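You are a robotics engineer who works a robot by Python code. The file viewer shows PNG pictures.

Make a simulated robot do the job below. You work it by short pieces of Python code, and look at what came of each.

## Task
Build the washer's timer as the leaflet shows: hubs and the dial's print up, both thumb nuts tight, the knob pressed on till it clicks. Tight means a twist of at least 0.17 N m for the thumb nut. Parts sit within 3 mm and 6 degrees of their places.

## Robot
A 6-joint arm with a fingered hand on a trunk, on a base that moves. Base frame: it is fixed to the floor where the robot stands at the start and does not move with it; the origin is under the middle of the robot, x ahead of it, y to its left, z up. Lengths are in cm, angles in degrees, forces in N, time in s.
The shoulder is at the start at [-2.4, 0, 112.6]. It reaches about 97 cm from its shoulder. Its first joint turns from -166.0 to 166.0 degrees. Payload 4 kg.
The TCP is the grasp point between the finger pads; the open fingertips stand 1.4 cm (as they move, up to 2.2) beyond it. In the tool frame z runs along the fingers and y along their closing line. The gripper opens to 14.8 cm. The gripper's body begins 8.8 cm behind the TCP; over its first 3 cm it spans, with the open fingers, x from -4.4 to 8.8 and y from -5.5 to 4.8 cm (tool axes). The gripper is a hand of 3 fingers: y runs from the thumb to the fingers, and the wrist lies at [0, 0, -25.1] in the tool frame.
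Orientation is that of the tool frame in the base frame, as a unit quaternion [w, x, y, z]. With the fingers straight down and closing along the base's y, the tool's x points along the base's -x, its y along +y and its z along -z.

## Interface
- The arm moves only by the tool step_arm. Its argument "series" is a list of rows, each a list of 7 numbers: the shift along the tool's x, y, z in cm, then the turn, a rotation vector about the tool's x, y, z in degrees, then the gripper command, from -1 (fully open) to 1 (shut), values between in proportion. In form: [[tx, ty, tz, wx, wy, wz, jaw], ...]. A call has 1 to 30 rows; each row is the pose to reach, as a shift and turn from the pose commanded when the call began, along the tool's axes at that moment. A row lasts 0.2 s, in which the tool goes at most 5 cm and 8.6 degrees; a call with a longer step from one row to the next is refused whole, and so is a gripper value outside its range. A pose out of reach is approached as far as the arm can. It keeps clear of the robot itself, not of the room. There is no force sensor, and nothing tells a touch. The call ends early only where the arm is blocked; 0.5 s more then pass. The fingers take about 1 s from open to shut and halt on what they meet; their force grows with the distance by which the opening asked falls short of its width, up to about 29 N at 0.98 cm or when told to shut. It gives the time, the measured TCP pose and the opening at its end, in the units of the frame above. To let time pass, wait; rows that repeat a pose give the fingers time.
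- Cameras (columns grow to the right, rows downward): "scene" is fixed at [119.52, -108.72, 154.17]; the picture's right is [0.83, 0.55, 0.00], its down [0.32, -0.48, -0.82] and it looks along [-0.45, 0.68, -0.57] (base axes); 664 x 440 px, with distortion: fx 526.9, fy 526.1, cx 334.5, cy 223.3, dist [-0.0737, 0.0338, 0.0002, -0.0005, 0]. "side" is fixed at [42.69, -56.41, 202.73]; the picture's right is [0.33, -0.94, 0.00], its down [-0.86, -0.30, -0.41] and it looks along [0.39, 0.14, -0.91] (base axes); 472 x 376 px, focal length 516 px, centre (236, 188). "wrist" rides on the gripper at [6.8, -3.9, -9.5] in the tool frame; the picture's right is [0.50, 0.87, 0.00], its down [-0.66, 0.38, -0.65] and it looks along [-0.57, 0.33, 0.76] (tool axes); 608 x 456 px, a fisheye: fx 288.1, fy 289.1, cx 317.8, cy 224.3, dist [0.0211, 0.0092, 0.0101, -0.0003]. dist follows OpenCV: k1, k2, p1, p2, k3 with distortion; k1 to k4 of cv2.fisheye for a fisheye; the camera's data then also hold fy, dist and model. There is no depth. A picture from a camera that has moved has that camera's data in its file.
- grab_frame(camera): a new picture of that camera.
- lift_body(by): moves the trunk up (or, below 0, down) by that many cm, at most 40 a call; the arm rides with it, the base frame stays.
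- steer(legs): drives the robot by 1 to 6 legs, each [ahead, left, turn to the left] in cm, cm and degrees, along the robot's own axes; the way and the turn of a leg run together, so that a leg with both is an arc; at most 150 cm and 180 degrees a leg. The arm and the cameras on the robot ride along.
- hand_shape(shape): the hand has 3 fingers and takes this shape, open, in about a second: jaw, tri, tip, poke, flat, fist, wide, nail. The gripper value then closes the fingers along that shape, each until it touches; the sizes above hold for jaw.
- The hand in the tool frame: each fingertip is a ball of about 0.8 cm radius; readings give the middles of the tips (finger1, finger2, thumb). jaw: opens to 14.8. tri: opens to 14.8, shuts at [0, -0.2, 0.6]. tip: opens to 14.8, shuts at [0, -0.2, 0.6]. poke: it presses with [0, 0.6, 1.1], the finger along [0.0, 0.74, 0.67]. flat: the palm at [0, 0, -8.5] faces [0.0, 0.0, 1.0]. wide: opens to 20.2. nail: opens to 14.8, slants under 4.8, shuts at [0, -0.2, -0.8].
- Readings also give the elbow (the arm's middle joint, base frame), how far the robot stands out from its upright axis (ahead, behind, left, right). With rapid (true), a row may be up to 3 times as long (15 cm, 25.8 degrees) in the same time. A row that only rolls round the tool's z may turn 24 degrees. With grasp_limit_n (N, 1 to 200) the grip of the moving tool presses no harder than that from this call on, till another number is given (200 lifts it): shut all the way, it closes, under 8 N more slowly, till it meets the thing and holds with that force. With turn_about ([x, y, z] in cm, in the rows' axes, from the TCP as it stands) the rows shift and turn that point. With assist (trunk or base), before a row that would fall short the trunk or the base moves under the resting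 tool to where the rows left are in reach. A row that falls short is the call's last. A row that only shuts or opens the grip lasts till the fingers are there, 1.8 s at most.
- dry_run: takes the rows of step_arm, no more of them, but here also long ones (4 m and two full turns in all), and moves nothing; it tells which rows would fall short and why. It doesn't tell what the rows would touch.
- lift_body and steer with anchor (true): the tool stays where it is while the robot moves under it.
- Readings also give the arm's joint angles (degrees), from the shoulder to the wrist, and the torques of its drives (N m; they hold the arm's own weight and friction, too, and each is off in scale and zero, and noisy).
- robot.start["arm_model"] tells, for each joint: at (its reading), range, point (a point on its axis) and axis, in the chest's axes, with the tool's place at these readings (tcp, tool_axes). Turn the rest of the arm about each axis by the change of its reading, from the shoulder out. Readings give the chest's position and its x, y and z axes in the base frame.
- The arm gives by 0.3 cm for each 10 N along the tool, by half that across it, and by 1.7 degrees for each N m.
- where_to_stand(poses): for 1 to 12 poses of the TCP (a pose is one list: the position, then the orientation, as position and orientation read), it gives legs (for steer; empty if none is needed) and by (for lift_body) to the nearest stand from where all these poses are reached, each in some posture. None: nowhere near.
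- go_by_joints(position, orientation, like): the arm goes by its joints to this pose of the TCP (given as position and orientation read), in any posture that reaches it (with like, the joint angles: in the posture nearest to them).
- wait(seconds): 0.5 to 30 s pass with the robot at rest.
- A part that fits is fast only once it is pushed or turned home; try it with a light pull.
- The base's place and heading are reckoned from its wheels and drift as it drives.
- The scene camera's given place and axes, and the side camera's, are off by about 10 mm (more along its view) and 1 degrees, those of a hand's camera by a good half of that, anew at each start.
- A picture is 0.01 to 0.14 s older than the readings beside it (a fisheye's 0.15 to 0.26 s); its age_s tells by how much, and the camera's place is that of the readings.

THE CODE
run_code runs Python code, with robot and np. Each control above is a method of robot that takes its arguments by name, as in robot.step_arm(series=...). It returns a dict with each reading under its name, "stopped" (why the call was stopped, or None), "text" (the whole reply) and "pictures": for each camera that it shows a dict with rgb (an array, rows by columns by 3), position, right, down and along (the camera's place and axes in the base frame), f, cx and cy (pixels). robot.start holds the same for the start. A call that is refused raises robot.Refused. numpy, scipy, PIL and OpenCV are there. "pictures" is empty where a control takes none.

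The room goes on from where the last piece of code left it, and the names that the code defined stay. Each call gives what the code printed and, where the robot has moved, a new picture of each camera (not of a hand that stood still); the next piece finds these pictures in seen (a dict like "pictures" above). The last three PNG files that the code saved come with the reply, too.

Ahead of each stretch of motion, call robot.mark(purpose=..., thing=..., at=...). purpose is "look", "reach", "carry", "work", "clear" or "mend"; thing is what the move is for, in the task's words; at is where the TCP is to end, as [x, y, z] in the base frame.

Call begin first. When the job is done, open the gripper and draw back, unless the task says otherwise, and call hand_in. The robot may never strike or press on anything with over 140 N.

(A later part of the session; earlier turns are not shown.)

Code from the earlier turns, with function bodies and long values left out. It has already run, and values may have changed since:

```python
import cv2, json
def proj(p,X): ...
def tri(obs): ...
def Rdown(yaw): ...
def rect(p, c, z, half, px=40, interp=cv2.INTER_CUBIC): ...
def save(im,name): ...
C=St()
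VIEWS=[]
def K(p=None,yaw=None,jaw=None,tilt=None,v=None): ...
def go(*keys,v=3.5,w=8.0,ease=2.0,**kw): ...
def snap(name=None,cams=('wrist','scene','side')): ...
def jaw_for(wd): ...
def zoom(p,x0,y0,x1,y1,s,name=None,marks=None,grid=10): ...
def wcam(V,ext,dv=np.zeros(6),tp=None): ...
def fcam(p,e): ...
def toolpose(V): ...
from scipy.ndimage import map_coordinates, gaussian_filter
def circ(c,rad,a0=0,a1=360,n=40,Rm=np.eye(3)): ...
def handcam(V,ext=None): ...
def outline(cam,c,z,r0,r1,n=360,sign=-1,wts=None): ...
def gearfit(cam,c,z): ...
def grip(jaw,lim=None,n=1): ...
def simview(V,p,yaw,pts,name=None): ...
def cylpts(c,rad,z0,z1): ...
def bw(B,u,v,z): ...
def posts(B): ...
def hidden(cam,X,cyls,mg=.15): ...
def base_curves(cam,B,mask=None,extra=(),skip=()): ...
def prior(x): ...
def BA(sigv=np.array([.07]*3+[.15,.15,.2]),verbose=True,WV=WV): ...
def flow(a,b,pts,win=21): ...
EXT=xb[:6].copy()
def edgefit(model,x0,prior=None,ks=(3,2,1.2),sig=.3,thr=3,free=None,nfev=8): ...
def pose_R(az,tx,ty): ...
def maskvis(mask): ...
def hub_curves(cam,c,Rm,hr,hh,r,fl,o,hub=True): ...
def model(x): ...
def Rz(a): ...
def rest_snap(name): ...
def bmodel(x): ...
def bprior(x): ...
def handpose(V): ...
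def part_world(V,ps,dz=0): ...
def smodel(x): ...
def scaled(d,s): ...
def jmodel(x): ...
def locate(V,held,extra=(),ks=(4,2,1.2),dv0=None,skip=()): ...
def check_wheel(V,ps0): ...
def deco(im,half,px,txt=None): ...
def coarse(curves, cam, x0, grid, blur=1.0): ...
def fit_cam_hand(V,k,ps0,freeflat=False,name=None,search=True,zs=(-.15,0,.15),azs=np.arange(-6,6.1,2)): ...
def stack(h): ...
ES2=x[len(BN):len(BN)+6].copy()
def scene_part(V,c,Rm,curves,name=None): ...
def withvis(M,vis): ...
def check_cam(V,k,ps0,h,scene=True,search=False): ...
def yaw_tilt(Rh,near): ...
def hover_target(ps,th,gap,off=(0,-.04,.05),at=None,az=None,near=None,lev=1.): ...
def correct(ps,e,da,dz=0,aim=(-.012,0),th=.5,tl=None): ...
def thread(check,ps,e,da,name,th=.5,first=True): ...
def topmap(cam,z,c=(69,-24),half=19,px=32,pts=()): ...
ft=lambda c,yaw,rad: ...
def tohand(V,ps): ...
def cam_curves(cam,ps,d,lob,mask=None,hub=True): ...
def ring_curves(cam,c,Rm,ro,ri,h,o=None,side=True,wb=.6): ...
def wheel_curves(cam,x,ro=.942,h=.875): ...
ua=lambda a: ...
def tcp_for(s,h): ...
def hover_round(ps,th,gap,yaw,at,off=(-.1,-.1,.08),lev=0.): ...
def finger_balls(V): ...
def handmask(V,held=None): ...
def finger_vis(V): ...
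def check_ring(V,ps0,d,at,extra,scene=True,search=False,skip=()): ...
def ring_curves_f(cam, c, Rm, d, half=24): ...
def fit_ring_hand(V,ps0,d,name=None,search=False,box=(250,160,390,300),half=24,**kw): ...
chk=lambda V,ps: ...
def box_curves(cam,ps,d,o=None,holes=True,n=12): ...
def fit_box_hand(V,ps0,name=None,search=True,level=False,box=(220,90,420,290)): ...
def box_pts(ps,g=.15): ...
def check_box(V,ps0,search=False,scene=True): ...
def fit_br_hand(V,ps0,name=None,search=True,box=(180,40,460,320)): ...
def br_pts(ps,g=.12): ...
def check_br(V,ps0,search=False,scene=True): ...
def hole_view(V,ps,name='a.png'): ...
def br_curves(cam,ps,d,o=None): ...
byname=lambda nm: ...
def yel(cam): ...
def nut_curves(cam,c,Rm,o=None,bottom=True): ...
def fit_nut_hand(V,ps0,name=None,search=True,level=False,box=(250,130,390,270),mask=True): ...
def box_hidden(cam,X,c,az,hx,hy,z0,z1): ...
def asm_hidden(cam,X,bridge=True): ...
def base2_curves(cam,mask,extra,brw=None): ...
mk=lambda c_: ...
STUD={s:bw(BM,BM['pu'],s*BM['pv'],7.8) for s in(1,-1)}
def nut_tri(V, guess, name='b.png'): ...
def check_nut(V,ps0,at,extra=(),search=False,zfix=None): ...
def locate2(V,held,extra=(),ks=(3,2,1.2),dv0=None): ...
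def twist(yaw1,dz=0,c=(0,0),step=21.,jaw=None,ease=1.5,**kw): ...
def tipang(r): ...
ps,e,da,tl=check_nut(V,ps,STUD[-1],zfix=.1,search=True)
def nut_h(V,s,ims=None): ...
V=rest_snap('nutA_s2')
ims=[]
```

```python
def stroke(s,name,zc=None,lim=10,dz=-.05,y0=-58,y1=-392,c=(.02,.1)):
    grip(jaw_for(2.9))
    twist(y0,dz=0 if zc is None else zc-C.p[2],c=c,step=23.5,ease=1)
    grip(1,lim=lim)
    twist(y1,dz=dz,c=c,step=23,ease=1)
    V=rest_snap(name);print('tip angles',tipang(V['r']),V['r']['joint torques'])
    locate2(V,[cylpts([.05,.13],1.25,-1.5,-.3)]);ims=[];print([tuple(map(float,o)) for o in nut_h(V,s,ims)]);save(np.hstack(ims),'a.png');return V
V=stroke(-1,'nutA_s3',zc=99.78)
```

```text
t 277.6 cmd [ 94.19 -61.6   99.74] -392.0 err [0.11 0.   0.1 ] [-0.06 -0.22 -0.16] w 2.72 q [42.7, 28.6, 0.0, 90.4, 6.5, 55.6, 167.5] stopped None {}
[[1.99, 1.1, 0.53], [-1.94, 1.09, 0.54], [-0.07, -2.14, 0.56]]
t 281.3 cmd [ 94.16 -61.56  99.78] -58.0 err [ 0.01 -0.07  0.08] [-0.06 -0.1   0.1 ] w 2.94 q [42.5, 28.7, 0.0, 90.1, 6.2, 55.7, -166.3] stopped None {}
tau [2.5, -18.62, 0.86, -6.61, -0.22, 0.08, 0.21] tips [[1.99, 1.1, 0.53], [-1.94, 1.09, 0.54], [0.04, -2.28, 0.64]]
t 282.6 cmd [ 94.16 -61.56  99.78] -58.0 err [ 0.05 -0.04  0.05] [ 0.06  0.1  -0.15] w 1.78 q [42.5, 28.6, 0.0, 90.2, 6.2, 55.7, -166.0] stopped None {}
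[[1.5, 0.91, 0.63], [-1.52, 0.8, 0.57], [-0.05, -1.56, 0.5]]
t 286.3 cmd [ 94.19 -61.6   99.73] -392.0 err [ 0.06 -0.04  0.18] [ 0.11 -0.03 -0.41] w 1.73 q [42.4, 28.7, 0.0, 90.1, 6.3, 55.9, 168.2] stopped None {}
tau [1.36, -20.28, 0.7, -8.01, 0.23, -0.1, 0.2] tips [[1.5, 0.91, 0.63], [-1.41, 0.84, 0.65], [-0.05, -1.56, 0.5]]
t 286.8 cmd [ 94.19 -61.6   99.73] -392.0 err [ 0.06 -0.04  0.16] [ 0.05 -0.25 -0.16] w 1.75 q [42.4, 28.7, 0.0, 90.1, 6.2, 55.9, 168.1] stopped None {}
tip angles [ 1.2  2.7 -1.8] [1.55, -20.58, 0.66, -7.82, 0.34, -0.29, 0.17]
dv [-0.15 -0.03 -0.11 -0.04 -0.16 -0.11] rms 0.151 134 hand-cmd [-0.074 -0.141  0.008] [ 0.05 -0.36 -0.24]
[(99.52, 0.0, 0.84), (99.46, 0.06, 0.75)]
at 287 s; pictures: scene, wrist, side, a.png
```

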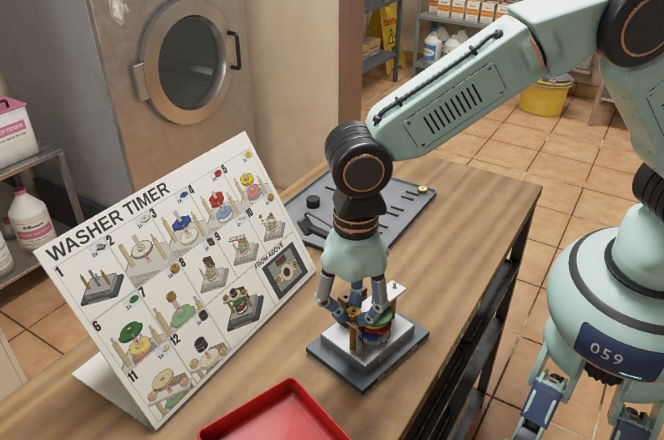

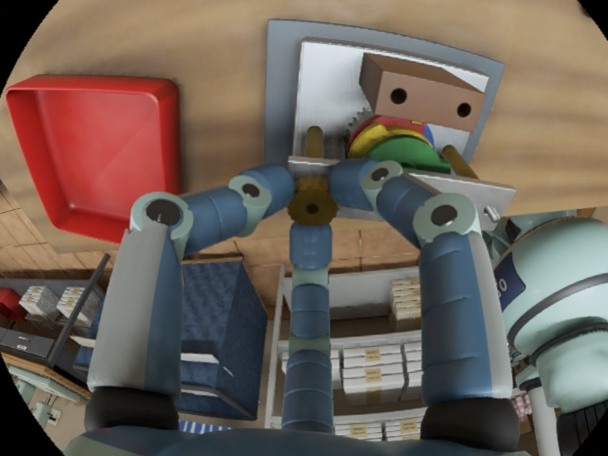

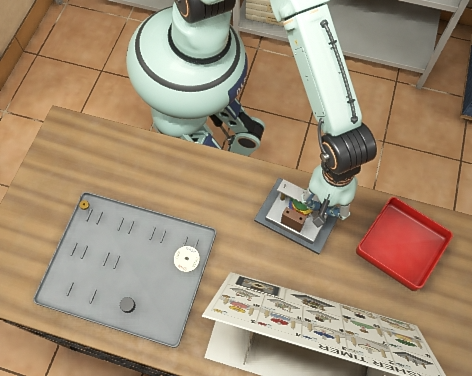

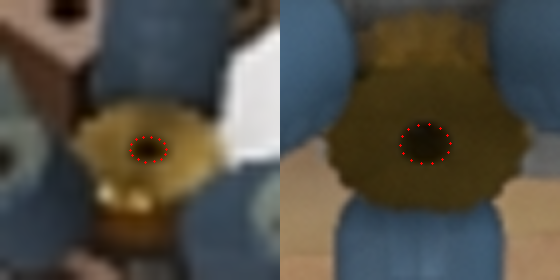

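```python
for k in (4,5,6):
    V=stroke(-1,'nutA_s%d'%k,zc=99.75,dz=-.08)
    if V['r']['joint torques'][6]>.27 or abs(tipang(V['r']).mean())>3.5: break
```

```text
t 287.9 cmd [ 94.19 -61.6   99.73] -392.0 err [ 0.08 -0.08  0.22] [ 0.05 -0.25 -0.16] w 2.87 q [42.4, 28.7, 0.0, 90.0, 6.3, 55.9, 168.0] stopped None {}
[[2.02, 1.22, 0.56], [-1.85, 1.13, 0.53], [-0.07, -2.21, 0.62]]
t 291.5 cmd [ 94.16 -61.56  99.75] -58.0 err [-0.03 -0.11 -0.04] [ 0.1  -0.06 -0.15] w 2.91 q [42.5, 28.9, 0.0, 89.9, 6.1, 55.9, -166.1] stopped None {}
tau [3.28, -18.68, 0.72, -6.63, -0.25, 0.01, 0.17] tips [[1.89, 1.07, 0.65], [-1.85, 1.13, 0.53], [-0.07, -2.21, 0.62]]
t 292.6 cmd [ 94.16 -61.56  99.75] -58.0 err [-0.03 -0.1  -0.07] [ 0.1  -0.06 -0.41] w 1.8 q [42.5, 29.0, 0.0, 89.9, 6.1, 55.9, -165.8] stopped None {}
[[1.51, 0.94, 0.61], [-1.53, 0.82, 0.59], [-0.05, -1.51, 0.49]]
t 296.2 cmd [ 94.19 -61.6   99.67] -392.0 err [-0.02 -0.05  0.01] [-0.   -0.   -0.41] w 1.8 q [42.4, 28.9, 0.0, 90.1, 6.2, 55.6, 168.2] stopped None {}
tau [1.88, -18.71, 0.67, -7.05, -0.05, 0.0, 0.21] tips [[1.55, 0.84, 0.57], [-1.29, 0.94, 0.64], [-0.05, -1.51, 0.49]]
t 296.7 cmd [ 94.19 -61.6   99.67] -392.0 err [-0.01 -0.04  0.  ] [ 0.11 -0.03 -0.16] w 1.8 q [42.4, 28.9, 0.0, 90.1, 6.2, 55.6, 168.1] stopped None {}
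tip angles [-1.5 -6.1 -1.9] [2.24, -18.98, 0.73, -7.12, 0.0, -0.04, 0.12]
dv [-0.15 -0.08 -0.06 -0.05  0.17 -0.25] rms 0.255 136 hand-cmd [-0.081 -0.145 -0.066] [ 0.06  0.13 -0.41]
[(99.44, 0.0, 0.89), (99.43, 0.04, 0.75)]
t 297.6 cmd [ 94.19 -61.6   99.67] -392.0 err [ 0.01 -0.07  0.02] [ 0.11 -0.03 -0.16] w 2.78 q [42.4, 28.9, 0.0, 90.1, 6.2, 55.6, 168.0] stopped None {}
[[1.87, 1.11, 0.62], [-1.87, 1.08, 0.58], [0.07, -1.97, 0.49]]
t 301.2 cmd [ 94.16 -61.56  99.75] -58.0 err [-0.    0.05  0.16] [ 0.    0.   -0.05] w 3.0 q [42.4, 28.6, 0.0, 90.4, 6.2, 55.5, -166.2] stopped None {}
tau [2.44, -18.65, 0.76, -6.8, -0.22, 0.03, 0.18] tips [[1.87, 1.11, 0.62], [-1.87, 1.08, 0.58], [-0.01, -2.27, 0.5]]
t 303.1 cmd [ 94.16 -61.56  99.75] -58.0 err [0.03 0.04 0.16] [ 0.    0.   -0.31] w 2.08 q [42.4, 28.6, 0.0, 90.5, 6.2, 55.5, -165.8] stopped None {}
[[1.48, 0.91, 0.45], [-1.37, 0.84, 0.48], [0.01, -1.73, 0.45]]
t 306.7 cmd [ 94.19 -61.6   99.67] -392.0 err [ 0.06 -0.15  0.18] [-0.36 -0.02 -0.27] w 1.96 q [42.5, 28.6, 0.0, 90.4, 6.5, 55.3, 167.8] stopped None {}
tau [4.04, -17.87, 0.87, -5.68, -0.66, 0.75, 0.26] tips [[1.37, 1.04, 0.64], [-1.57, 0.18, 0.54], [0.09, -1.45, 0.52]]
t 307.2 cmd [ 94.19 -61.6   99.67] -392.0 err [ 0.09 -0.18  0.18] [-0.36 -0.02 -0.27] w 1.99 q [42.5, 28.6, 0.0, 90.4, 6.5, 55.3, 167.9] stopped None {}
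tip angles [ 5.1 21.   3.6] [4.7, -17.76, 0.8, -5.25, -1.09, 0.74, 0.22]
dv [-0.2  -0.04 -0.04 -0.05  0.12 -0.02] rms 0.253 136 hand-cmd [-0.052 -0.186  0.036] [-0.39  0.15 -0.32]
[(99.37, 0.0, 0.81), (99.44, 0.08, 0.63)]
at 307 s; pictures: scene, wrist, side, a.png
```

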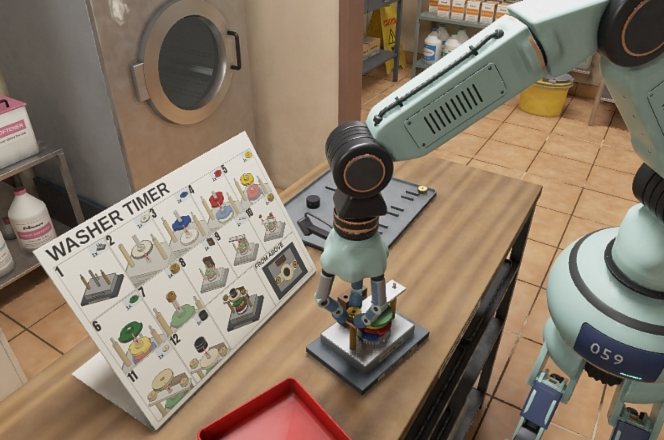

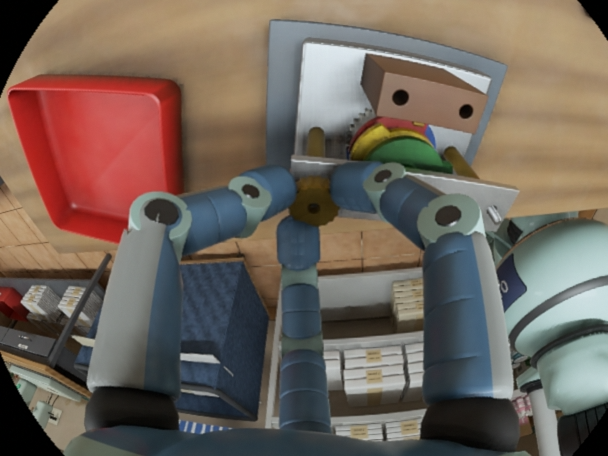

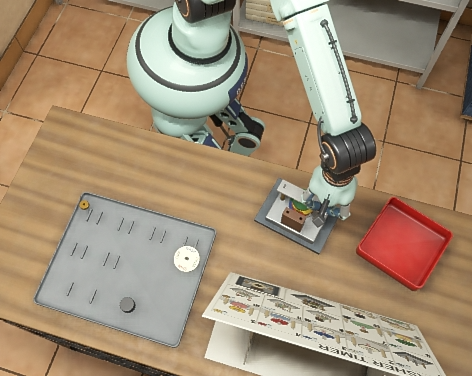

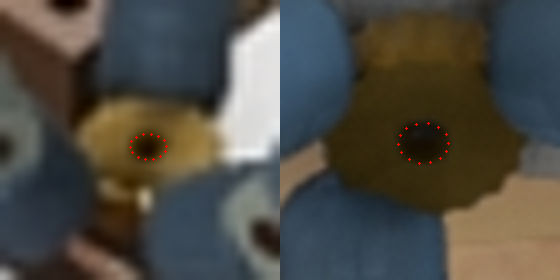

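```python
grip(jaw_for(2.9))
twist(-58,dz=99.8-C.p[2],c=(.02,.1),step=23.5,ease=1)
grip(1,lim=12);print(C.last['joint torques'],tipang(C.last))
for y in (-100,-140):
    r=twist(y,dz=0,c=(.02,.1),step=15,ease=1);print('  tip angles',tipang(r))
    if r['joint torques'][6]>.27: break
V=rest_snap('nutA_s6');print('tip angles',tipang(V['r']),V['r']['joint torques'])
locate2(V,[cylpts([.05,.13],1.25,-1.5,-.3)]);ims=[];print([tuple(map(float,o)) for o in nut_h(V,-1,ims)]);save(np.hstack(ims),'a.png')
```

```text
t 309.1 cmd [ 94.19 -61.6   99.67] -392.0 err [0.09 0.07 0.04] [-0.22  0.06  0.06] w 2.9 q [42.6, 28.6, 0.0, 90.6, 6.4, 55.2, 167.6] stopped None {}
[[1.95, 1.21, 0.58], [-1.92, 1.11, 0.66], [0.02, -2.19, 0.59]]
t 312.6 cmd [ 94.16 -61.56  99.8 ] -58.0 err [ 0.02  0.09 -0.03] [-0.01 -0.26  0.1 ] w 2.9 q [42.5, 28.8, 0.0, 90.0, 6.2, 56.0, -166.3] stopped None {}
tau [2.17, -19.35, 0.58, -6.56, -0.25, 0.05, 0.2] tips [[1.95, 1.21, 0.58], [-1.92, 1.11, 0.66], [0.02, -2.19, 0.59]]
t 313.7 cmd [ 94.16 -61.56  99.8 ] -58.0 err [ 0.02  0.07 -0.08] [ 0.2  -0.11 -0.15] w 1.88 q [42.5, 28.8, 0.0, 90.0, 6.2, 55.9, -166.0] stopped None {}
[[1.45, 0.87, 0.51], [-1.54, 0.81, 0.49], [-0.01, -1.49, 0.43]]
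[2.51, -18.63, 0.68, -6.87, -0.14, -0.1, 0.13] [ 1.   2.3 -0.4]
t 315.0 cmd [ 94.16 -61.49  99.8 ] -100.0 err [-0.04  0.02 -0.06] [-0.16  0.01 -0.14] w 1.88 q [42.7, 28.5, 0.0, 90.6, 6.4, 55.3, -124.5] stopped None {}
tau [1.3, -18.66, 0.61, -6.41, 0.3, 0.47, 0.33] tips [[1.63, 0.37, 0.49], [-1.4, 1.08, 0.45], [-0.01, -1.49, 0.43]]
  tip angles [-17.2  -7.6  -0.4]
t 315.5 cmd [ 94.16 -61.49  99.8 ] -100.0 err [-0.01  0.1   0.  ] [-0.09 -0.07  0.34] w 1.93 q [42.6, 28.5, 0.0, 90.6, 6.3, 55.4, -124.7] stopped None {}
tip angles [ 5.3 -2.2  1.1] [1.87, -19.29, 1.11, -6.57, 0.15, 0.04, 0.38]
dv [-0.13 -0.01 -0.04 -0.27 -0.27  0.1 ] rms 0.086 100 hand-cmd [-0.116 -0.06  -0.091] [-0.37 -0.29  0.49]
[(99.47, -0.08, 0.39), (99.39, 0.06, 1.32)]
at 315 s; pictures: scene, wrist, side, a.png
```

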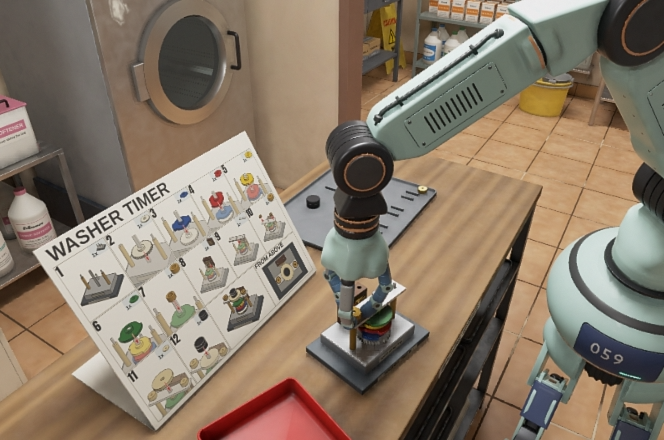

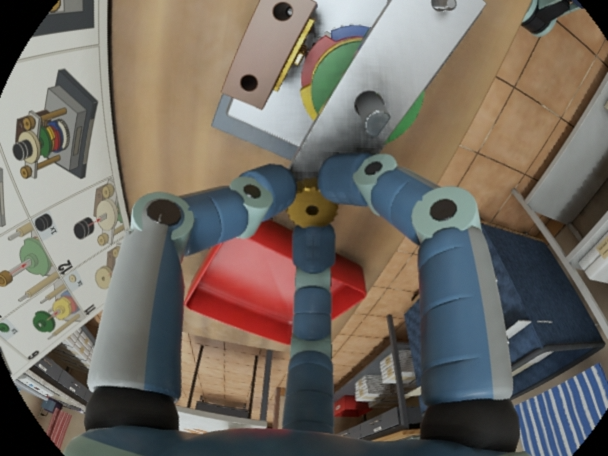

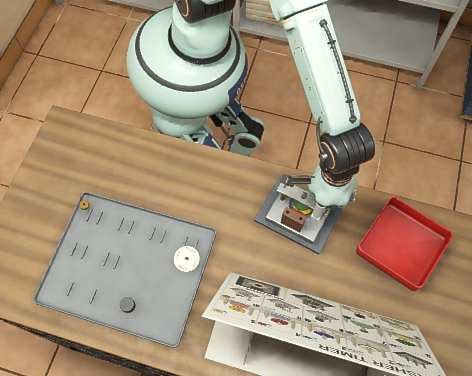

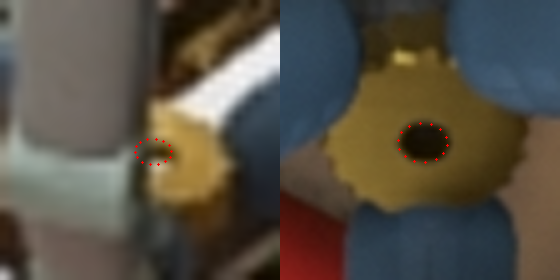

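```python
g=robot.grab_frame(camera='wrist');print([k for k in g if k!='pictures']);print(g['text'][:400])
base7=[v['r']['joint torques'][6] for v in VIEWS[50:] if v['name'].endswith(('pre','hover','hover2','lift'))];print(np.mean(base7),np.std(base7),len(base7))
T=[]
for i in range(8):
    g=robot.grab_frame(camera='side')
    if 'joint torques' in g: T.append(g['joint torques']);print(g['time_s'],g['joint torques'],g.get('fingertips'))
```

```text
['stopped', 'text', 'taken']
taken
0.15187500000000004 0.02068174013471787 16
at 315 s; pictures: none, as the robot has not moved
```

```python
Va=V
r=twist(-115,dz=0.03,c=(.02,.1),step=5,ease=1,grasp_limit_n=20);print(tipang(r))
V=rest_snap('nutA_s7');print('tip angles',tipang(V['r']),V['r']['joint torques'],V['r']['fingertips'])
locate2(V,[cylpts([.05,.13],1.25,-1.5,-.3)])
ims=[rect(wcam(v,EXT,v['dv'],v['tp']),STUD[-1],99.36,3,70) for v in (Va,V)]+[rect(fcam(v['scene'],ES2),STUD[-1],99.36,3,70) for v in (Va,V)]
save(np.vstack([np.hstack(ims[:2]),np.hstack(ims[2:])]),'a.png')
```

```text
t 317.3 cmd [ 94.18 -61.47  99.83] -115.0 err [-0.02  0.04  0.01] [0.  0.  0.5] w 1.93 q [42.5, 28.6, 0.0, 90.4, 6.3, 55.6, -109.8] stopped None {}
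tau [3.01, -21.7, 0.66, -8.32, 0.13, -0.15, 0.41] tips [[1.43, 0.9, 0.57], [-1.49, 0.85, 0.53], [-0.03, -1.45, 0.45]]
[ 2.2  0.3 -1.2]
t 317.8 cmd [ 94.18 -61.47  99.83] -115.0 err [-0.03  0.03  0.01] [0.  0.  0.5] w 1.93 q [42.5, 28.6, 0.0, 90.4, 6.3, 55.6, -109.8] stopped None {}
tip angles [ 2.2  0.3 -1.2] [3.02, -21.8, 0.8, -8.62, 0.07, -0.18, 0.44] [[1.43, 0.9, 0.57], [-1.49, 0.85, 0.53], [-0.03, -1.45, 0.45]]
dv [-0.16 -0.15  0.04 -0.14 -0.   -0.02] rms 0.208 106 hand-cmd [-0.097 -0.144 -0.007] [-0.15 -0.06  0.48]
at 318 s; pictures: scene, wrist, side, a.png
```

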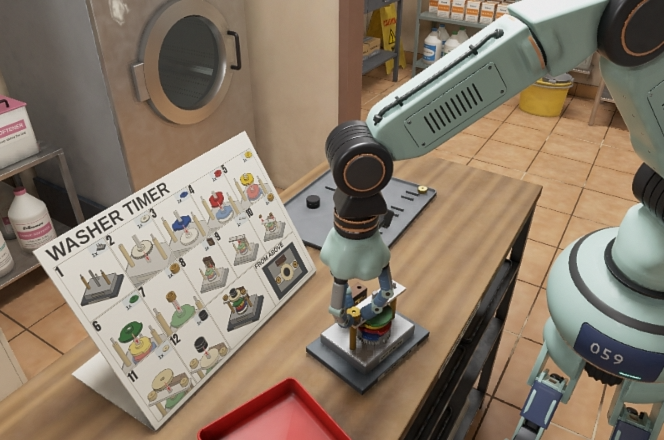

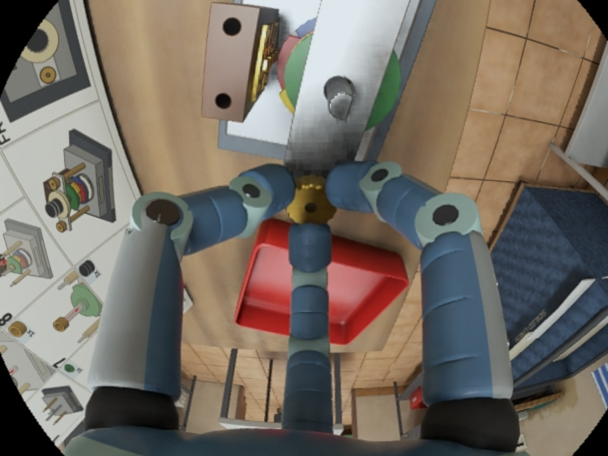

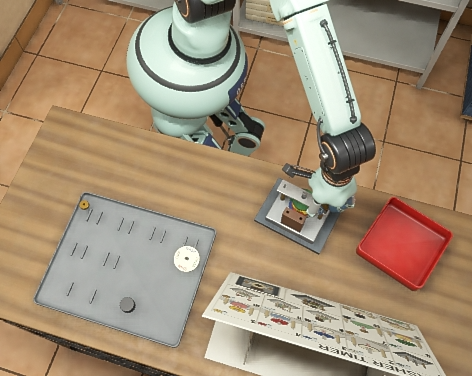

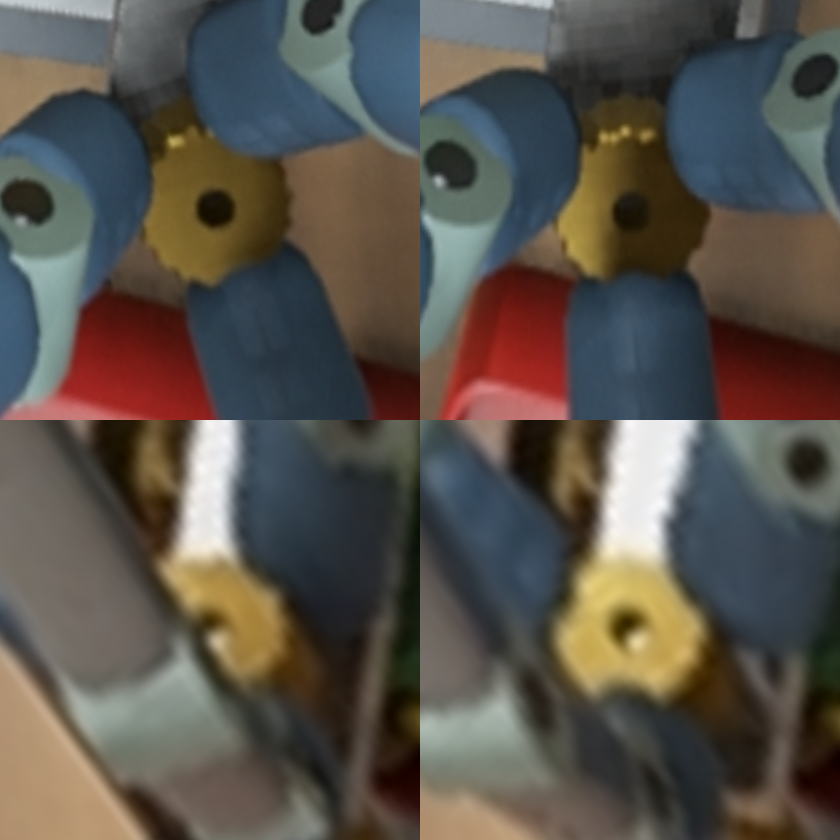

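```python
robot.mark(purpose='clear',thing='thumb nut',at=[94.18,-61.47,102.2])
grip(jaw_for(3.0))
robot.mark(purpose='reach',thing='thumb nut',at=[77.9,-8.7,90.7])
go(K([94.18,-61.47,102.0],v=1.5),K([92,-53,103.5],-116),K([79,-13,96.5],-120),K([77.85,-8.7,92.6],-120,v=2))
V=rest_snap('nutB_pre');print(V['r']['joint torques'],V['r']['fingertips'])
ps=tohand(V,[77.95,-8.6,89.66,0,0,0]);ps[3:]=0;print(ps);ps=fit_nut_hand(V,ps,'a.png',level=True,box=(250,110,390,250))
cam=wcam(V,EXT,tp=V['tp']);cB=V['tp'][0]+(V['tp'][1]*Rdown(0).inv()).apply(ps[:3]);print(cB)
im=rect(cam,cB,89.15,4.5,90).copy();cv2.circle(im,(405,405),99,(255,0,255),1);save(im,'b.png')
```

```text
t 319.6 cmd [ 94.18 -61.47  99.83] -115.0 err [-0.02 -0.1  -0.08] [-0.1  -0.06 -0.  ] w 3.12 q [42.5, 28.6, 0.0, 90.3, 6.3, 55.6, -109.3] stopped None {}
[[2.0, 1.07, 0.58], [-1.95, 1.14, 0.59], [-0.04, -2.3, 0.61]]
t 324.4 cmd [77.85 -8.7  92.6 ] -120.0 err [-0.03  0.    0.04] [0.1  0.06 0.  ] w 3.12 q [103.7, 39.0, 0.0, 99.2, 10.6, 44.0, -170.1] stopped None {}
t 324.9 cmd [77.85 -8.7  92.6 ] -120.0 err [-0.03 -0.01  0.06] [0.1  0.06 0.  ] w 3.12 q [103.7, 39.0, 0.0, 99.2, 10.6, 43.9, -170.0] stopped None {}
[3.14, -18.95, 0.83, -5.79, -0.15, 0.0, 0.16] [[2.0, 1.07, 0.58], [-1.95, 1.14, 0.59], [-0.04, -2.3, 0.61]]
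[-0.13660254  0.03660254 -2.94        0.          0.          0.        ]
nut in hand [-0.124, 0.002, -3.236, 0.0, -0.075, 0.151] [0.02  0.01  0.039 0.277 0.271] rms 0.162 77
[77.95733811 -8.63468444 89.31496722]
at 325 s; pictures: scene, wrist, side, a.png, b.png
```

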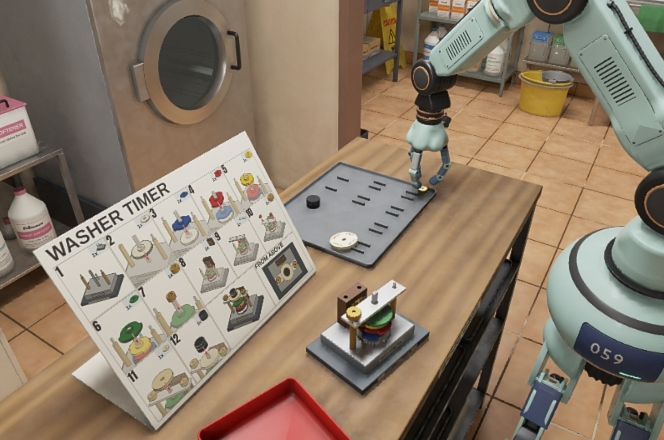

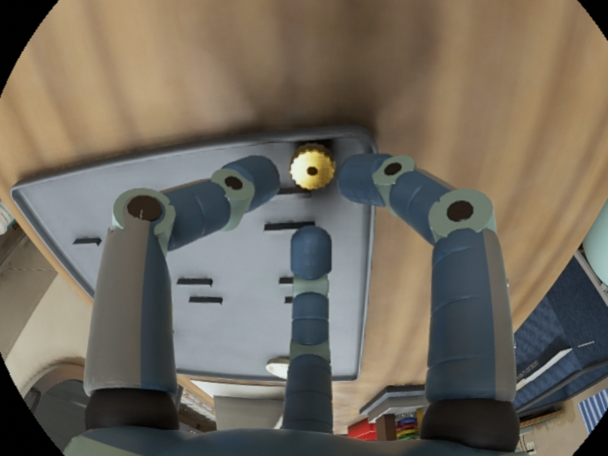

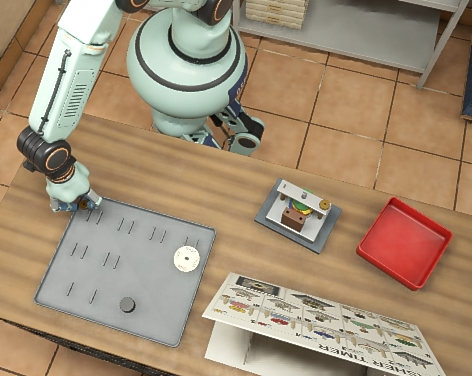

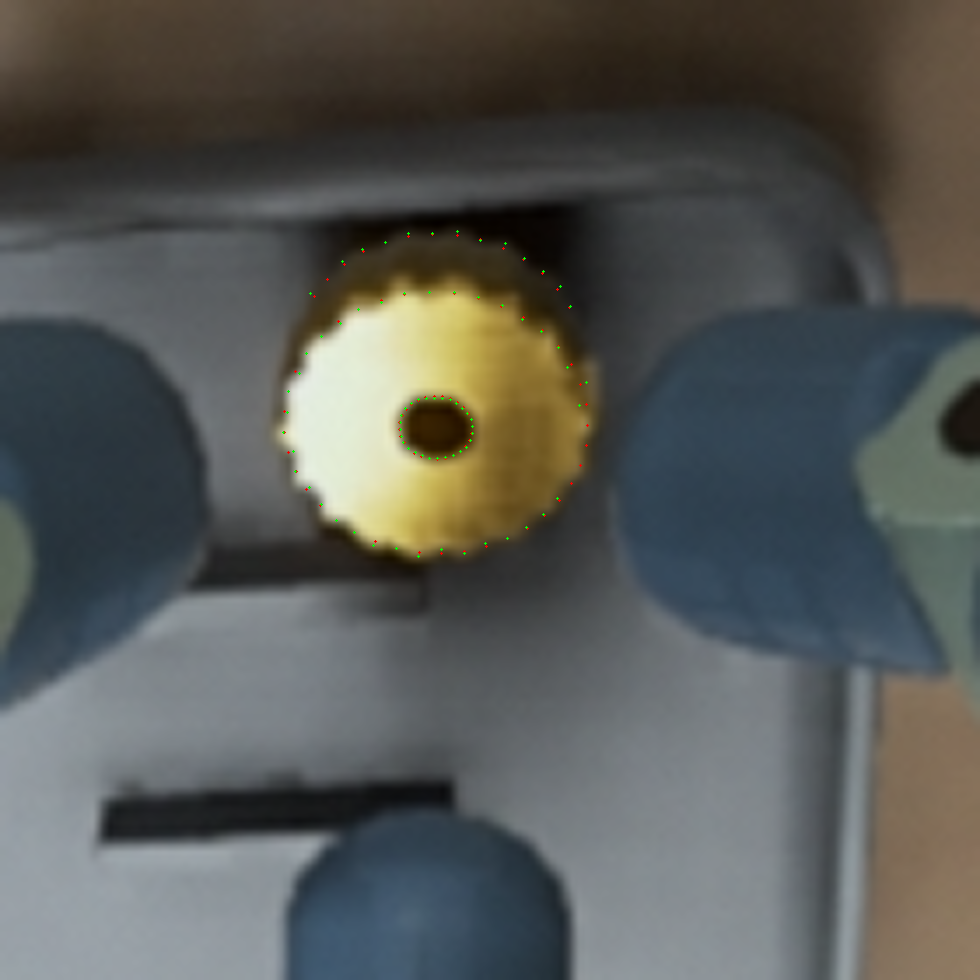

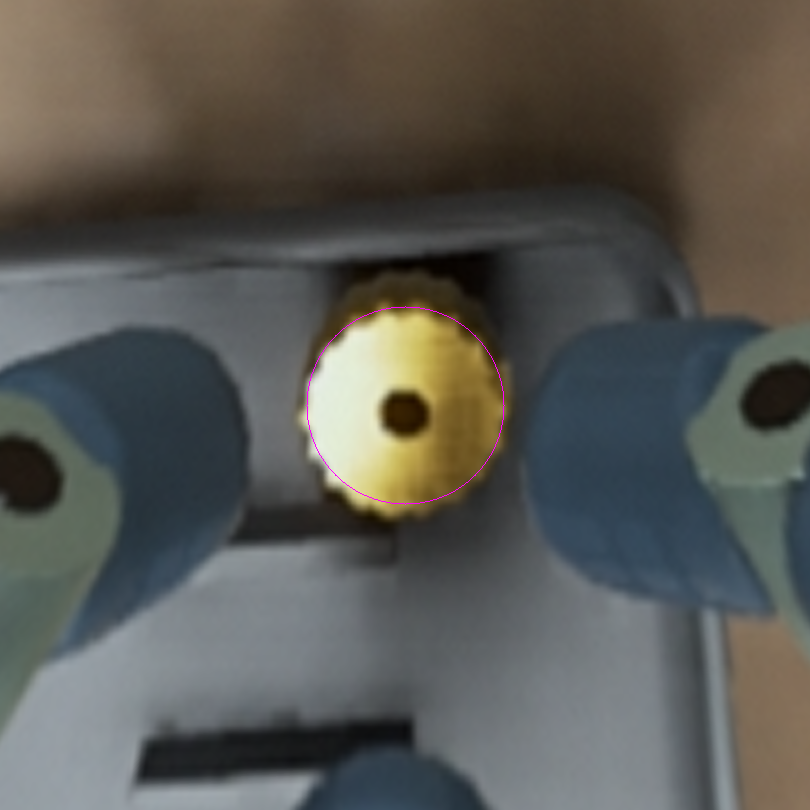

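```python
def nut_size(V,p0,z):
    h=handcam(V);cv=lambda x:[(h,*circ([x[0],x[1],z],x[2],0,360,80),{}),(h,*circ([x[0],x[1],z],x[3],0,360,30),{})]
    x,inf=edgefit(cv,[p0[0],p0[1],1.08,.265],None,ks=(2.5,2,1.5),thr=1.5);return x.round(3)
print(nut_size(byname('nutA_pre'),[-.055,.157],-2.70))
for z in(-2.94,-3.1,-3.24):
    k=(9.5-z)/(9.5+3.236);p0=np.array([-6.8,-3.9])+(np.array([-.124,.002])+[6.8,3.9])*k;print(z,p0,nut_size(V,p0,z))
obs=[]
for nm,g in [('nutB_pre',None),('spacer_pre',None),('spacer_lift',None),('blue_pre',None),('v2',None)]:
    Vv=byname(nm);cam=wcam(Vv,EXT,tp=Vv.get('tp') or toolpose(Vv));uv=proj(cam,np.array([77.95,-8.6,89.6]));u,v=uv.astype(int)
    gI=gaussian_filter(cam['rgb'].astype(float).sum(-1),1)-gaussian_filter(cam['rgb'].astype(float).sum(-1),3.5);w=gI[v-5:v+6,u-5:u+6];j=np.unravel_index(w.argmin(),w.shape)
    obs.append((cam,(u-5+j[1],v-5+j[0])))
print(tri(obs));print(tri(obs[:2]),tri([obs[0],obs[3]]))
sc=fcam(V['scene'],ES2);u,v=proj(sc,np.array([77.95,-8.6,90.3])).astype(int);zoom(V['scene'],u-22,v-20,u+22,v+16,20,'a.png')
```

```text
[-0.054  0.155  1.06   0.265]
-2.94 [-0.27915829 -0.08868719] [-0.282 -0.076  1.071  0.256]
-3.1 [-0.19528894 -0.03966709] [-0.197 -0.033  1.085  0.26 ]
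-3.24 [-0.12190327  0.0032255 ] [-0.123  0.004  1.097  0.263]
(array([77.97010621, -8.52855876, 89.58760255]), [[2.9, 1.6], [0.6, -0.7], [-0.1, -0.1], [0.9, -2.8], [1.4, 1.1]])
(array([77.90374416, -8.46009724, 89.6121331 ]), [[1.5, 0.7], [0.9, 1.0]]) (array([77.85101754, -8.53245833, 89.62738959]), [[0.5, 2.1], [-0.6, -2.5]])
at 325 s; pictures: a.png
```

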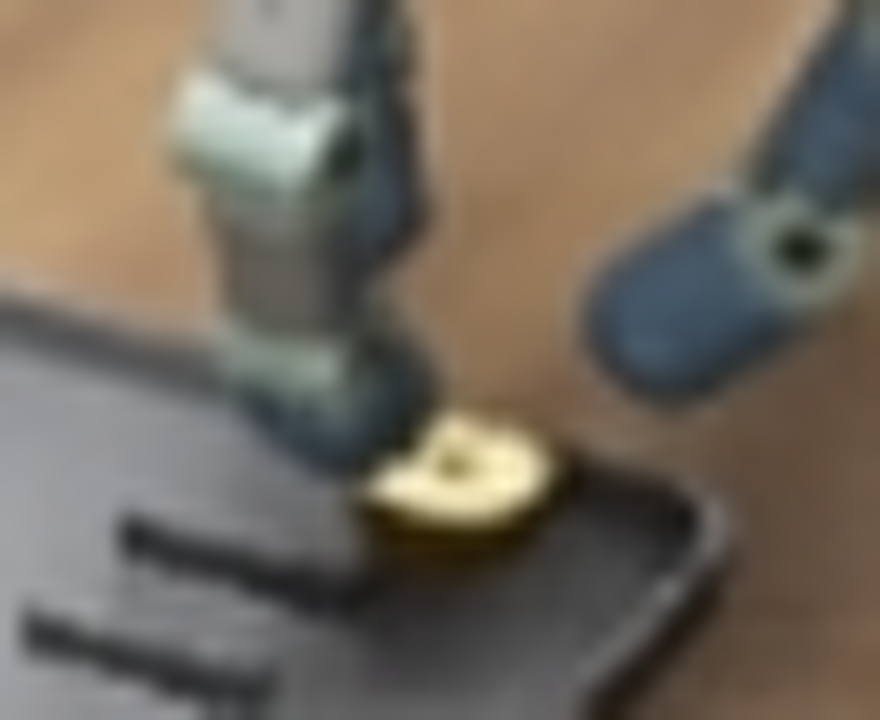

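```python
go(K([77.82,-8.45,90.8],jaw=jaw_for(2.4),v=.8),ease=1)
print(C.last['joint torques'],C.last['fingertips'])
grip(1,lim=8)
V=rest_snap('nutB_closed');print(V['r']['joint torques'],V['r']['fingertips'])
zoom(V['wrist'],250,130,390,270,7,'a.png')
sc=fcam(V['scene'],ES2);u,v=proj(sc,np.array([77.95,-8.6,90.3])).astype(int);zoom(V['scene'],u-22,v-20,u+22,v+16,20,'b.png')
```

```text
t 326.2 cmd [77.82 -8.45 90.8 ] -120.0 err [ 0.25 -0.05 -0.02] [0.1  0.06 0.  ] w 2.26 q [103.8, 40.8, 0.0, 99.4, 11.0, 42.0, -170.7] stopped None {}
[3.24, -18.8, 0.72, -5.23, -0.26, -0.13, 0.2] [[1.54, 0.89, 0.55], [-1.6, 0.87, 0.55], [0.0, -1.92, 0.46]]
t 327.3 cmd [77.82 -8.45 90.8 ] -120.0 err [ 0.21 -0.03  0.21] [0.1  0.06 0.  ] w 1.32 q [103.8, 40.7, 0.0, 99.5, 11.0, 42.0, -170.7] stopped None {}
[[1.05, 0.5, 0.5], [-1.16, 0.55, 0.53], [-0.07, -1.21, 0.52]]
t 327.8 cmd [77.82 -8.45 90.8 ] -120.0 err [ 0.21 -0.03  0.24] [0.1  0.06 0.  ] w 1.19 q [103.9, 40.7, 0.0, 99.4, 11.0, 42.1, -170.7] stopped None {}
[3.41, -16.83, 0.88, -5.21, -0.19, -0.21, 0.13] [[1.05, 0.5, 0.5], [-1.08, 0.54, 0.55], [-0.07, -1.21, 0.52]]
at 328 s; pictures: scene, wrist, side, a.png, b.png
```

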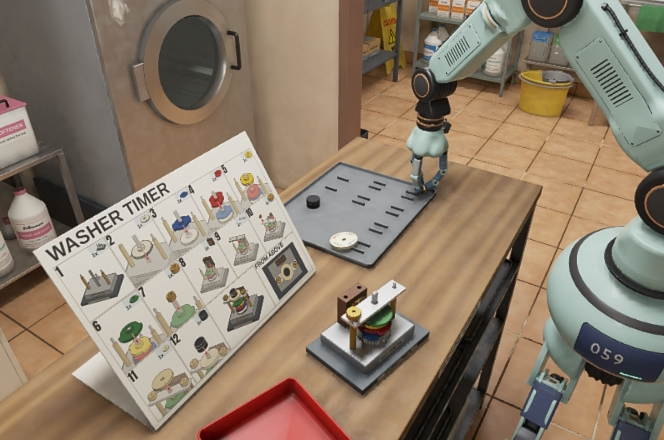

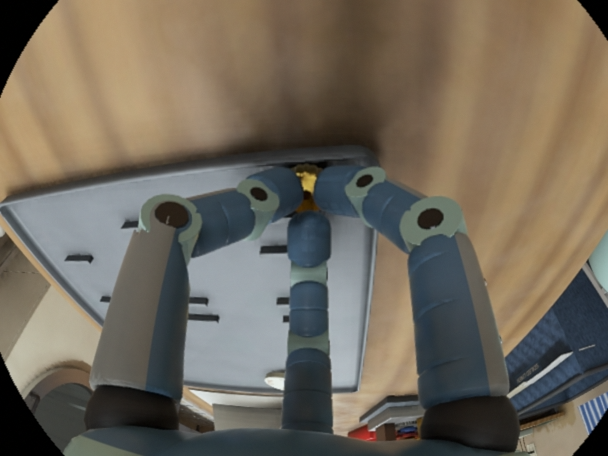

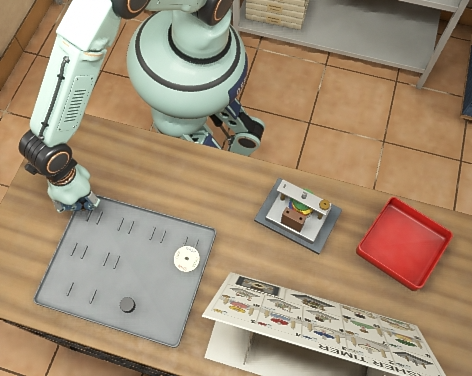

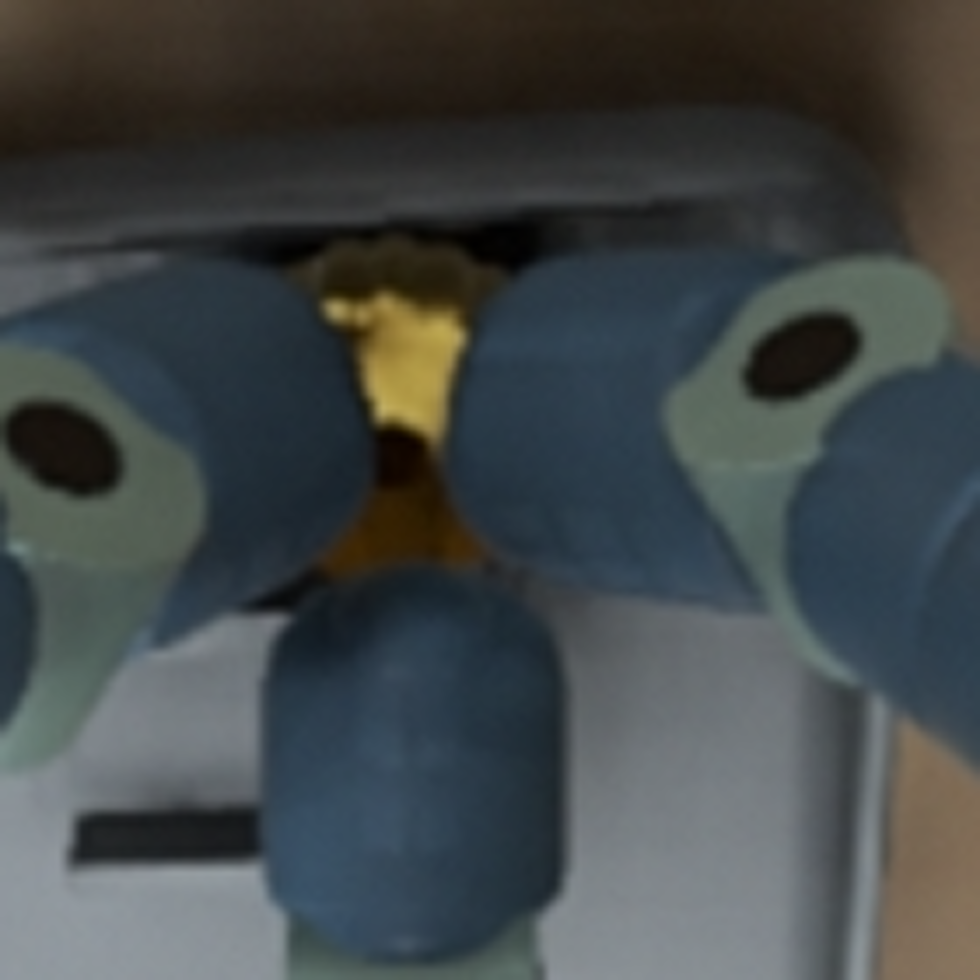

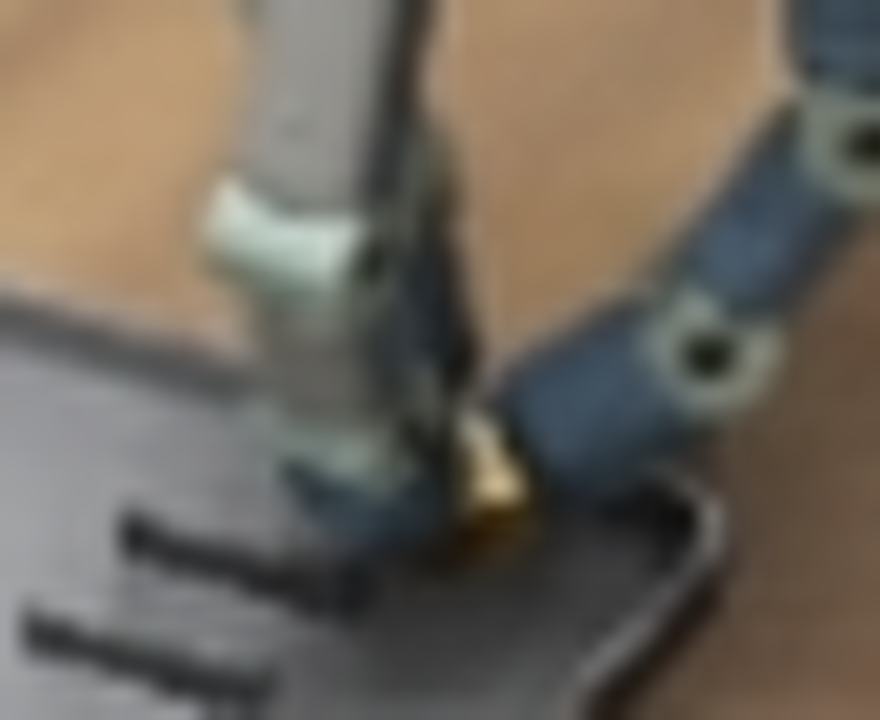

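```python
robot.mark(purpose='carry',thing='thumb nut',at=[95.5,-52.1,101.0])
go(K([77.95,-8.5,92.1],v=.4),ease=1)
V=rest_snap('nutB_lift');print(V['r']['joint torques'],V['r']['fingertips'])
zoom(V['wrist'],250,130,390,270,7,'a.png')
sc=fcam(V['scene'],ES2);u,v=proj(sc,np.array([77.95,-8.6,90.3])).astype(int);zoom(V['scene'],u-22,v-20,u+22,v+16,20,'b.png')
```

```text
t 329.2 cmd [77.95 -8.5  92.1 ] -120.0 err [ 0.09  0.18 -0.05] [0.1  0.06 0.  ] w 1.16 q [104.0, 39.5, 0.0, 99.3, 10.7, 43.4, -170.5] stopped None {}
t 329.7 cmd [77.95 -8.5  92.1 ] -120.0 err [ 0.09  0.19 -0.05] [0.1  0.06 0.  ] w 1.16 q [104.0, 39.5, 0.0, 99.3, 10.7, 43.4, -170.5] stopped None {}
[3.57, -18.82, 0.91, -5.83, -0.22, -0.01, 0.16] [[1.05, 0.5, 0.5], [-1.08, 0.54, 0.55], [-0.07, -1.21, 0.52]]
at 330 s; pictures: scene, wrist, side, a.png, b.png
```

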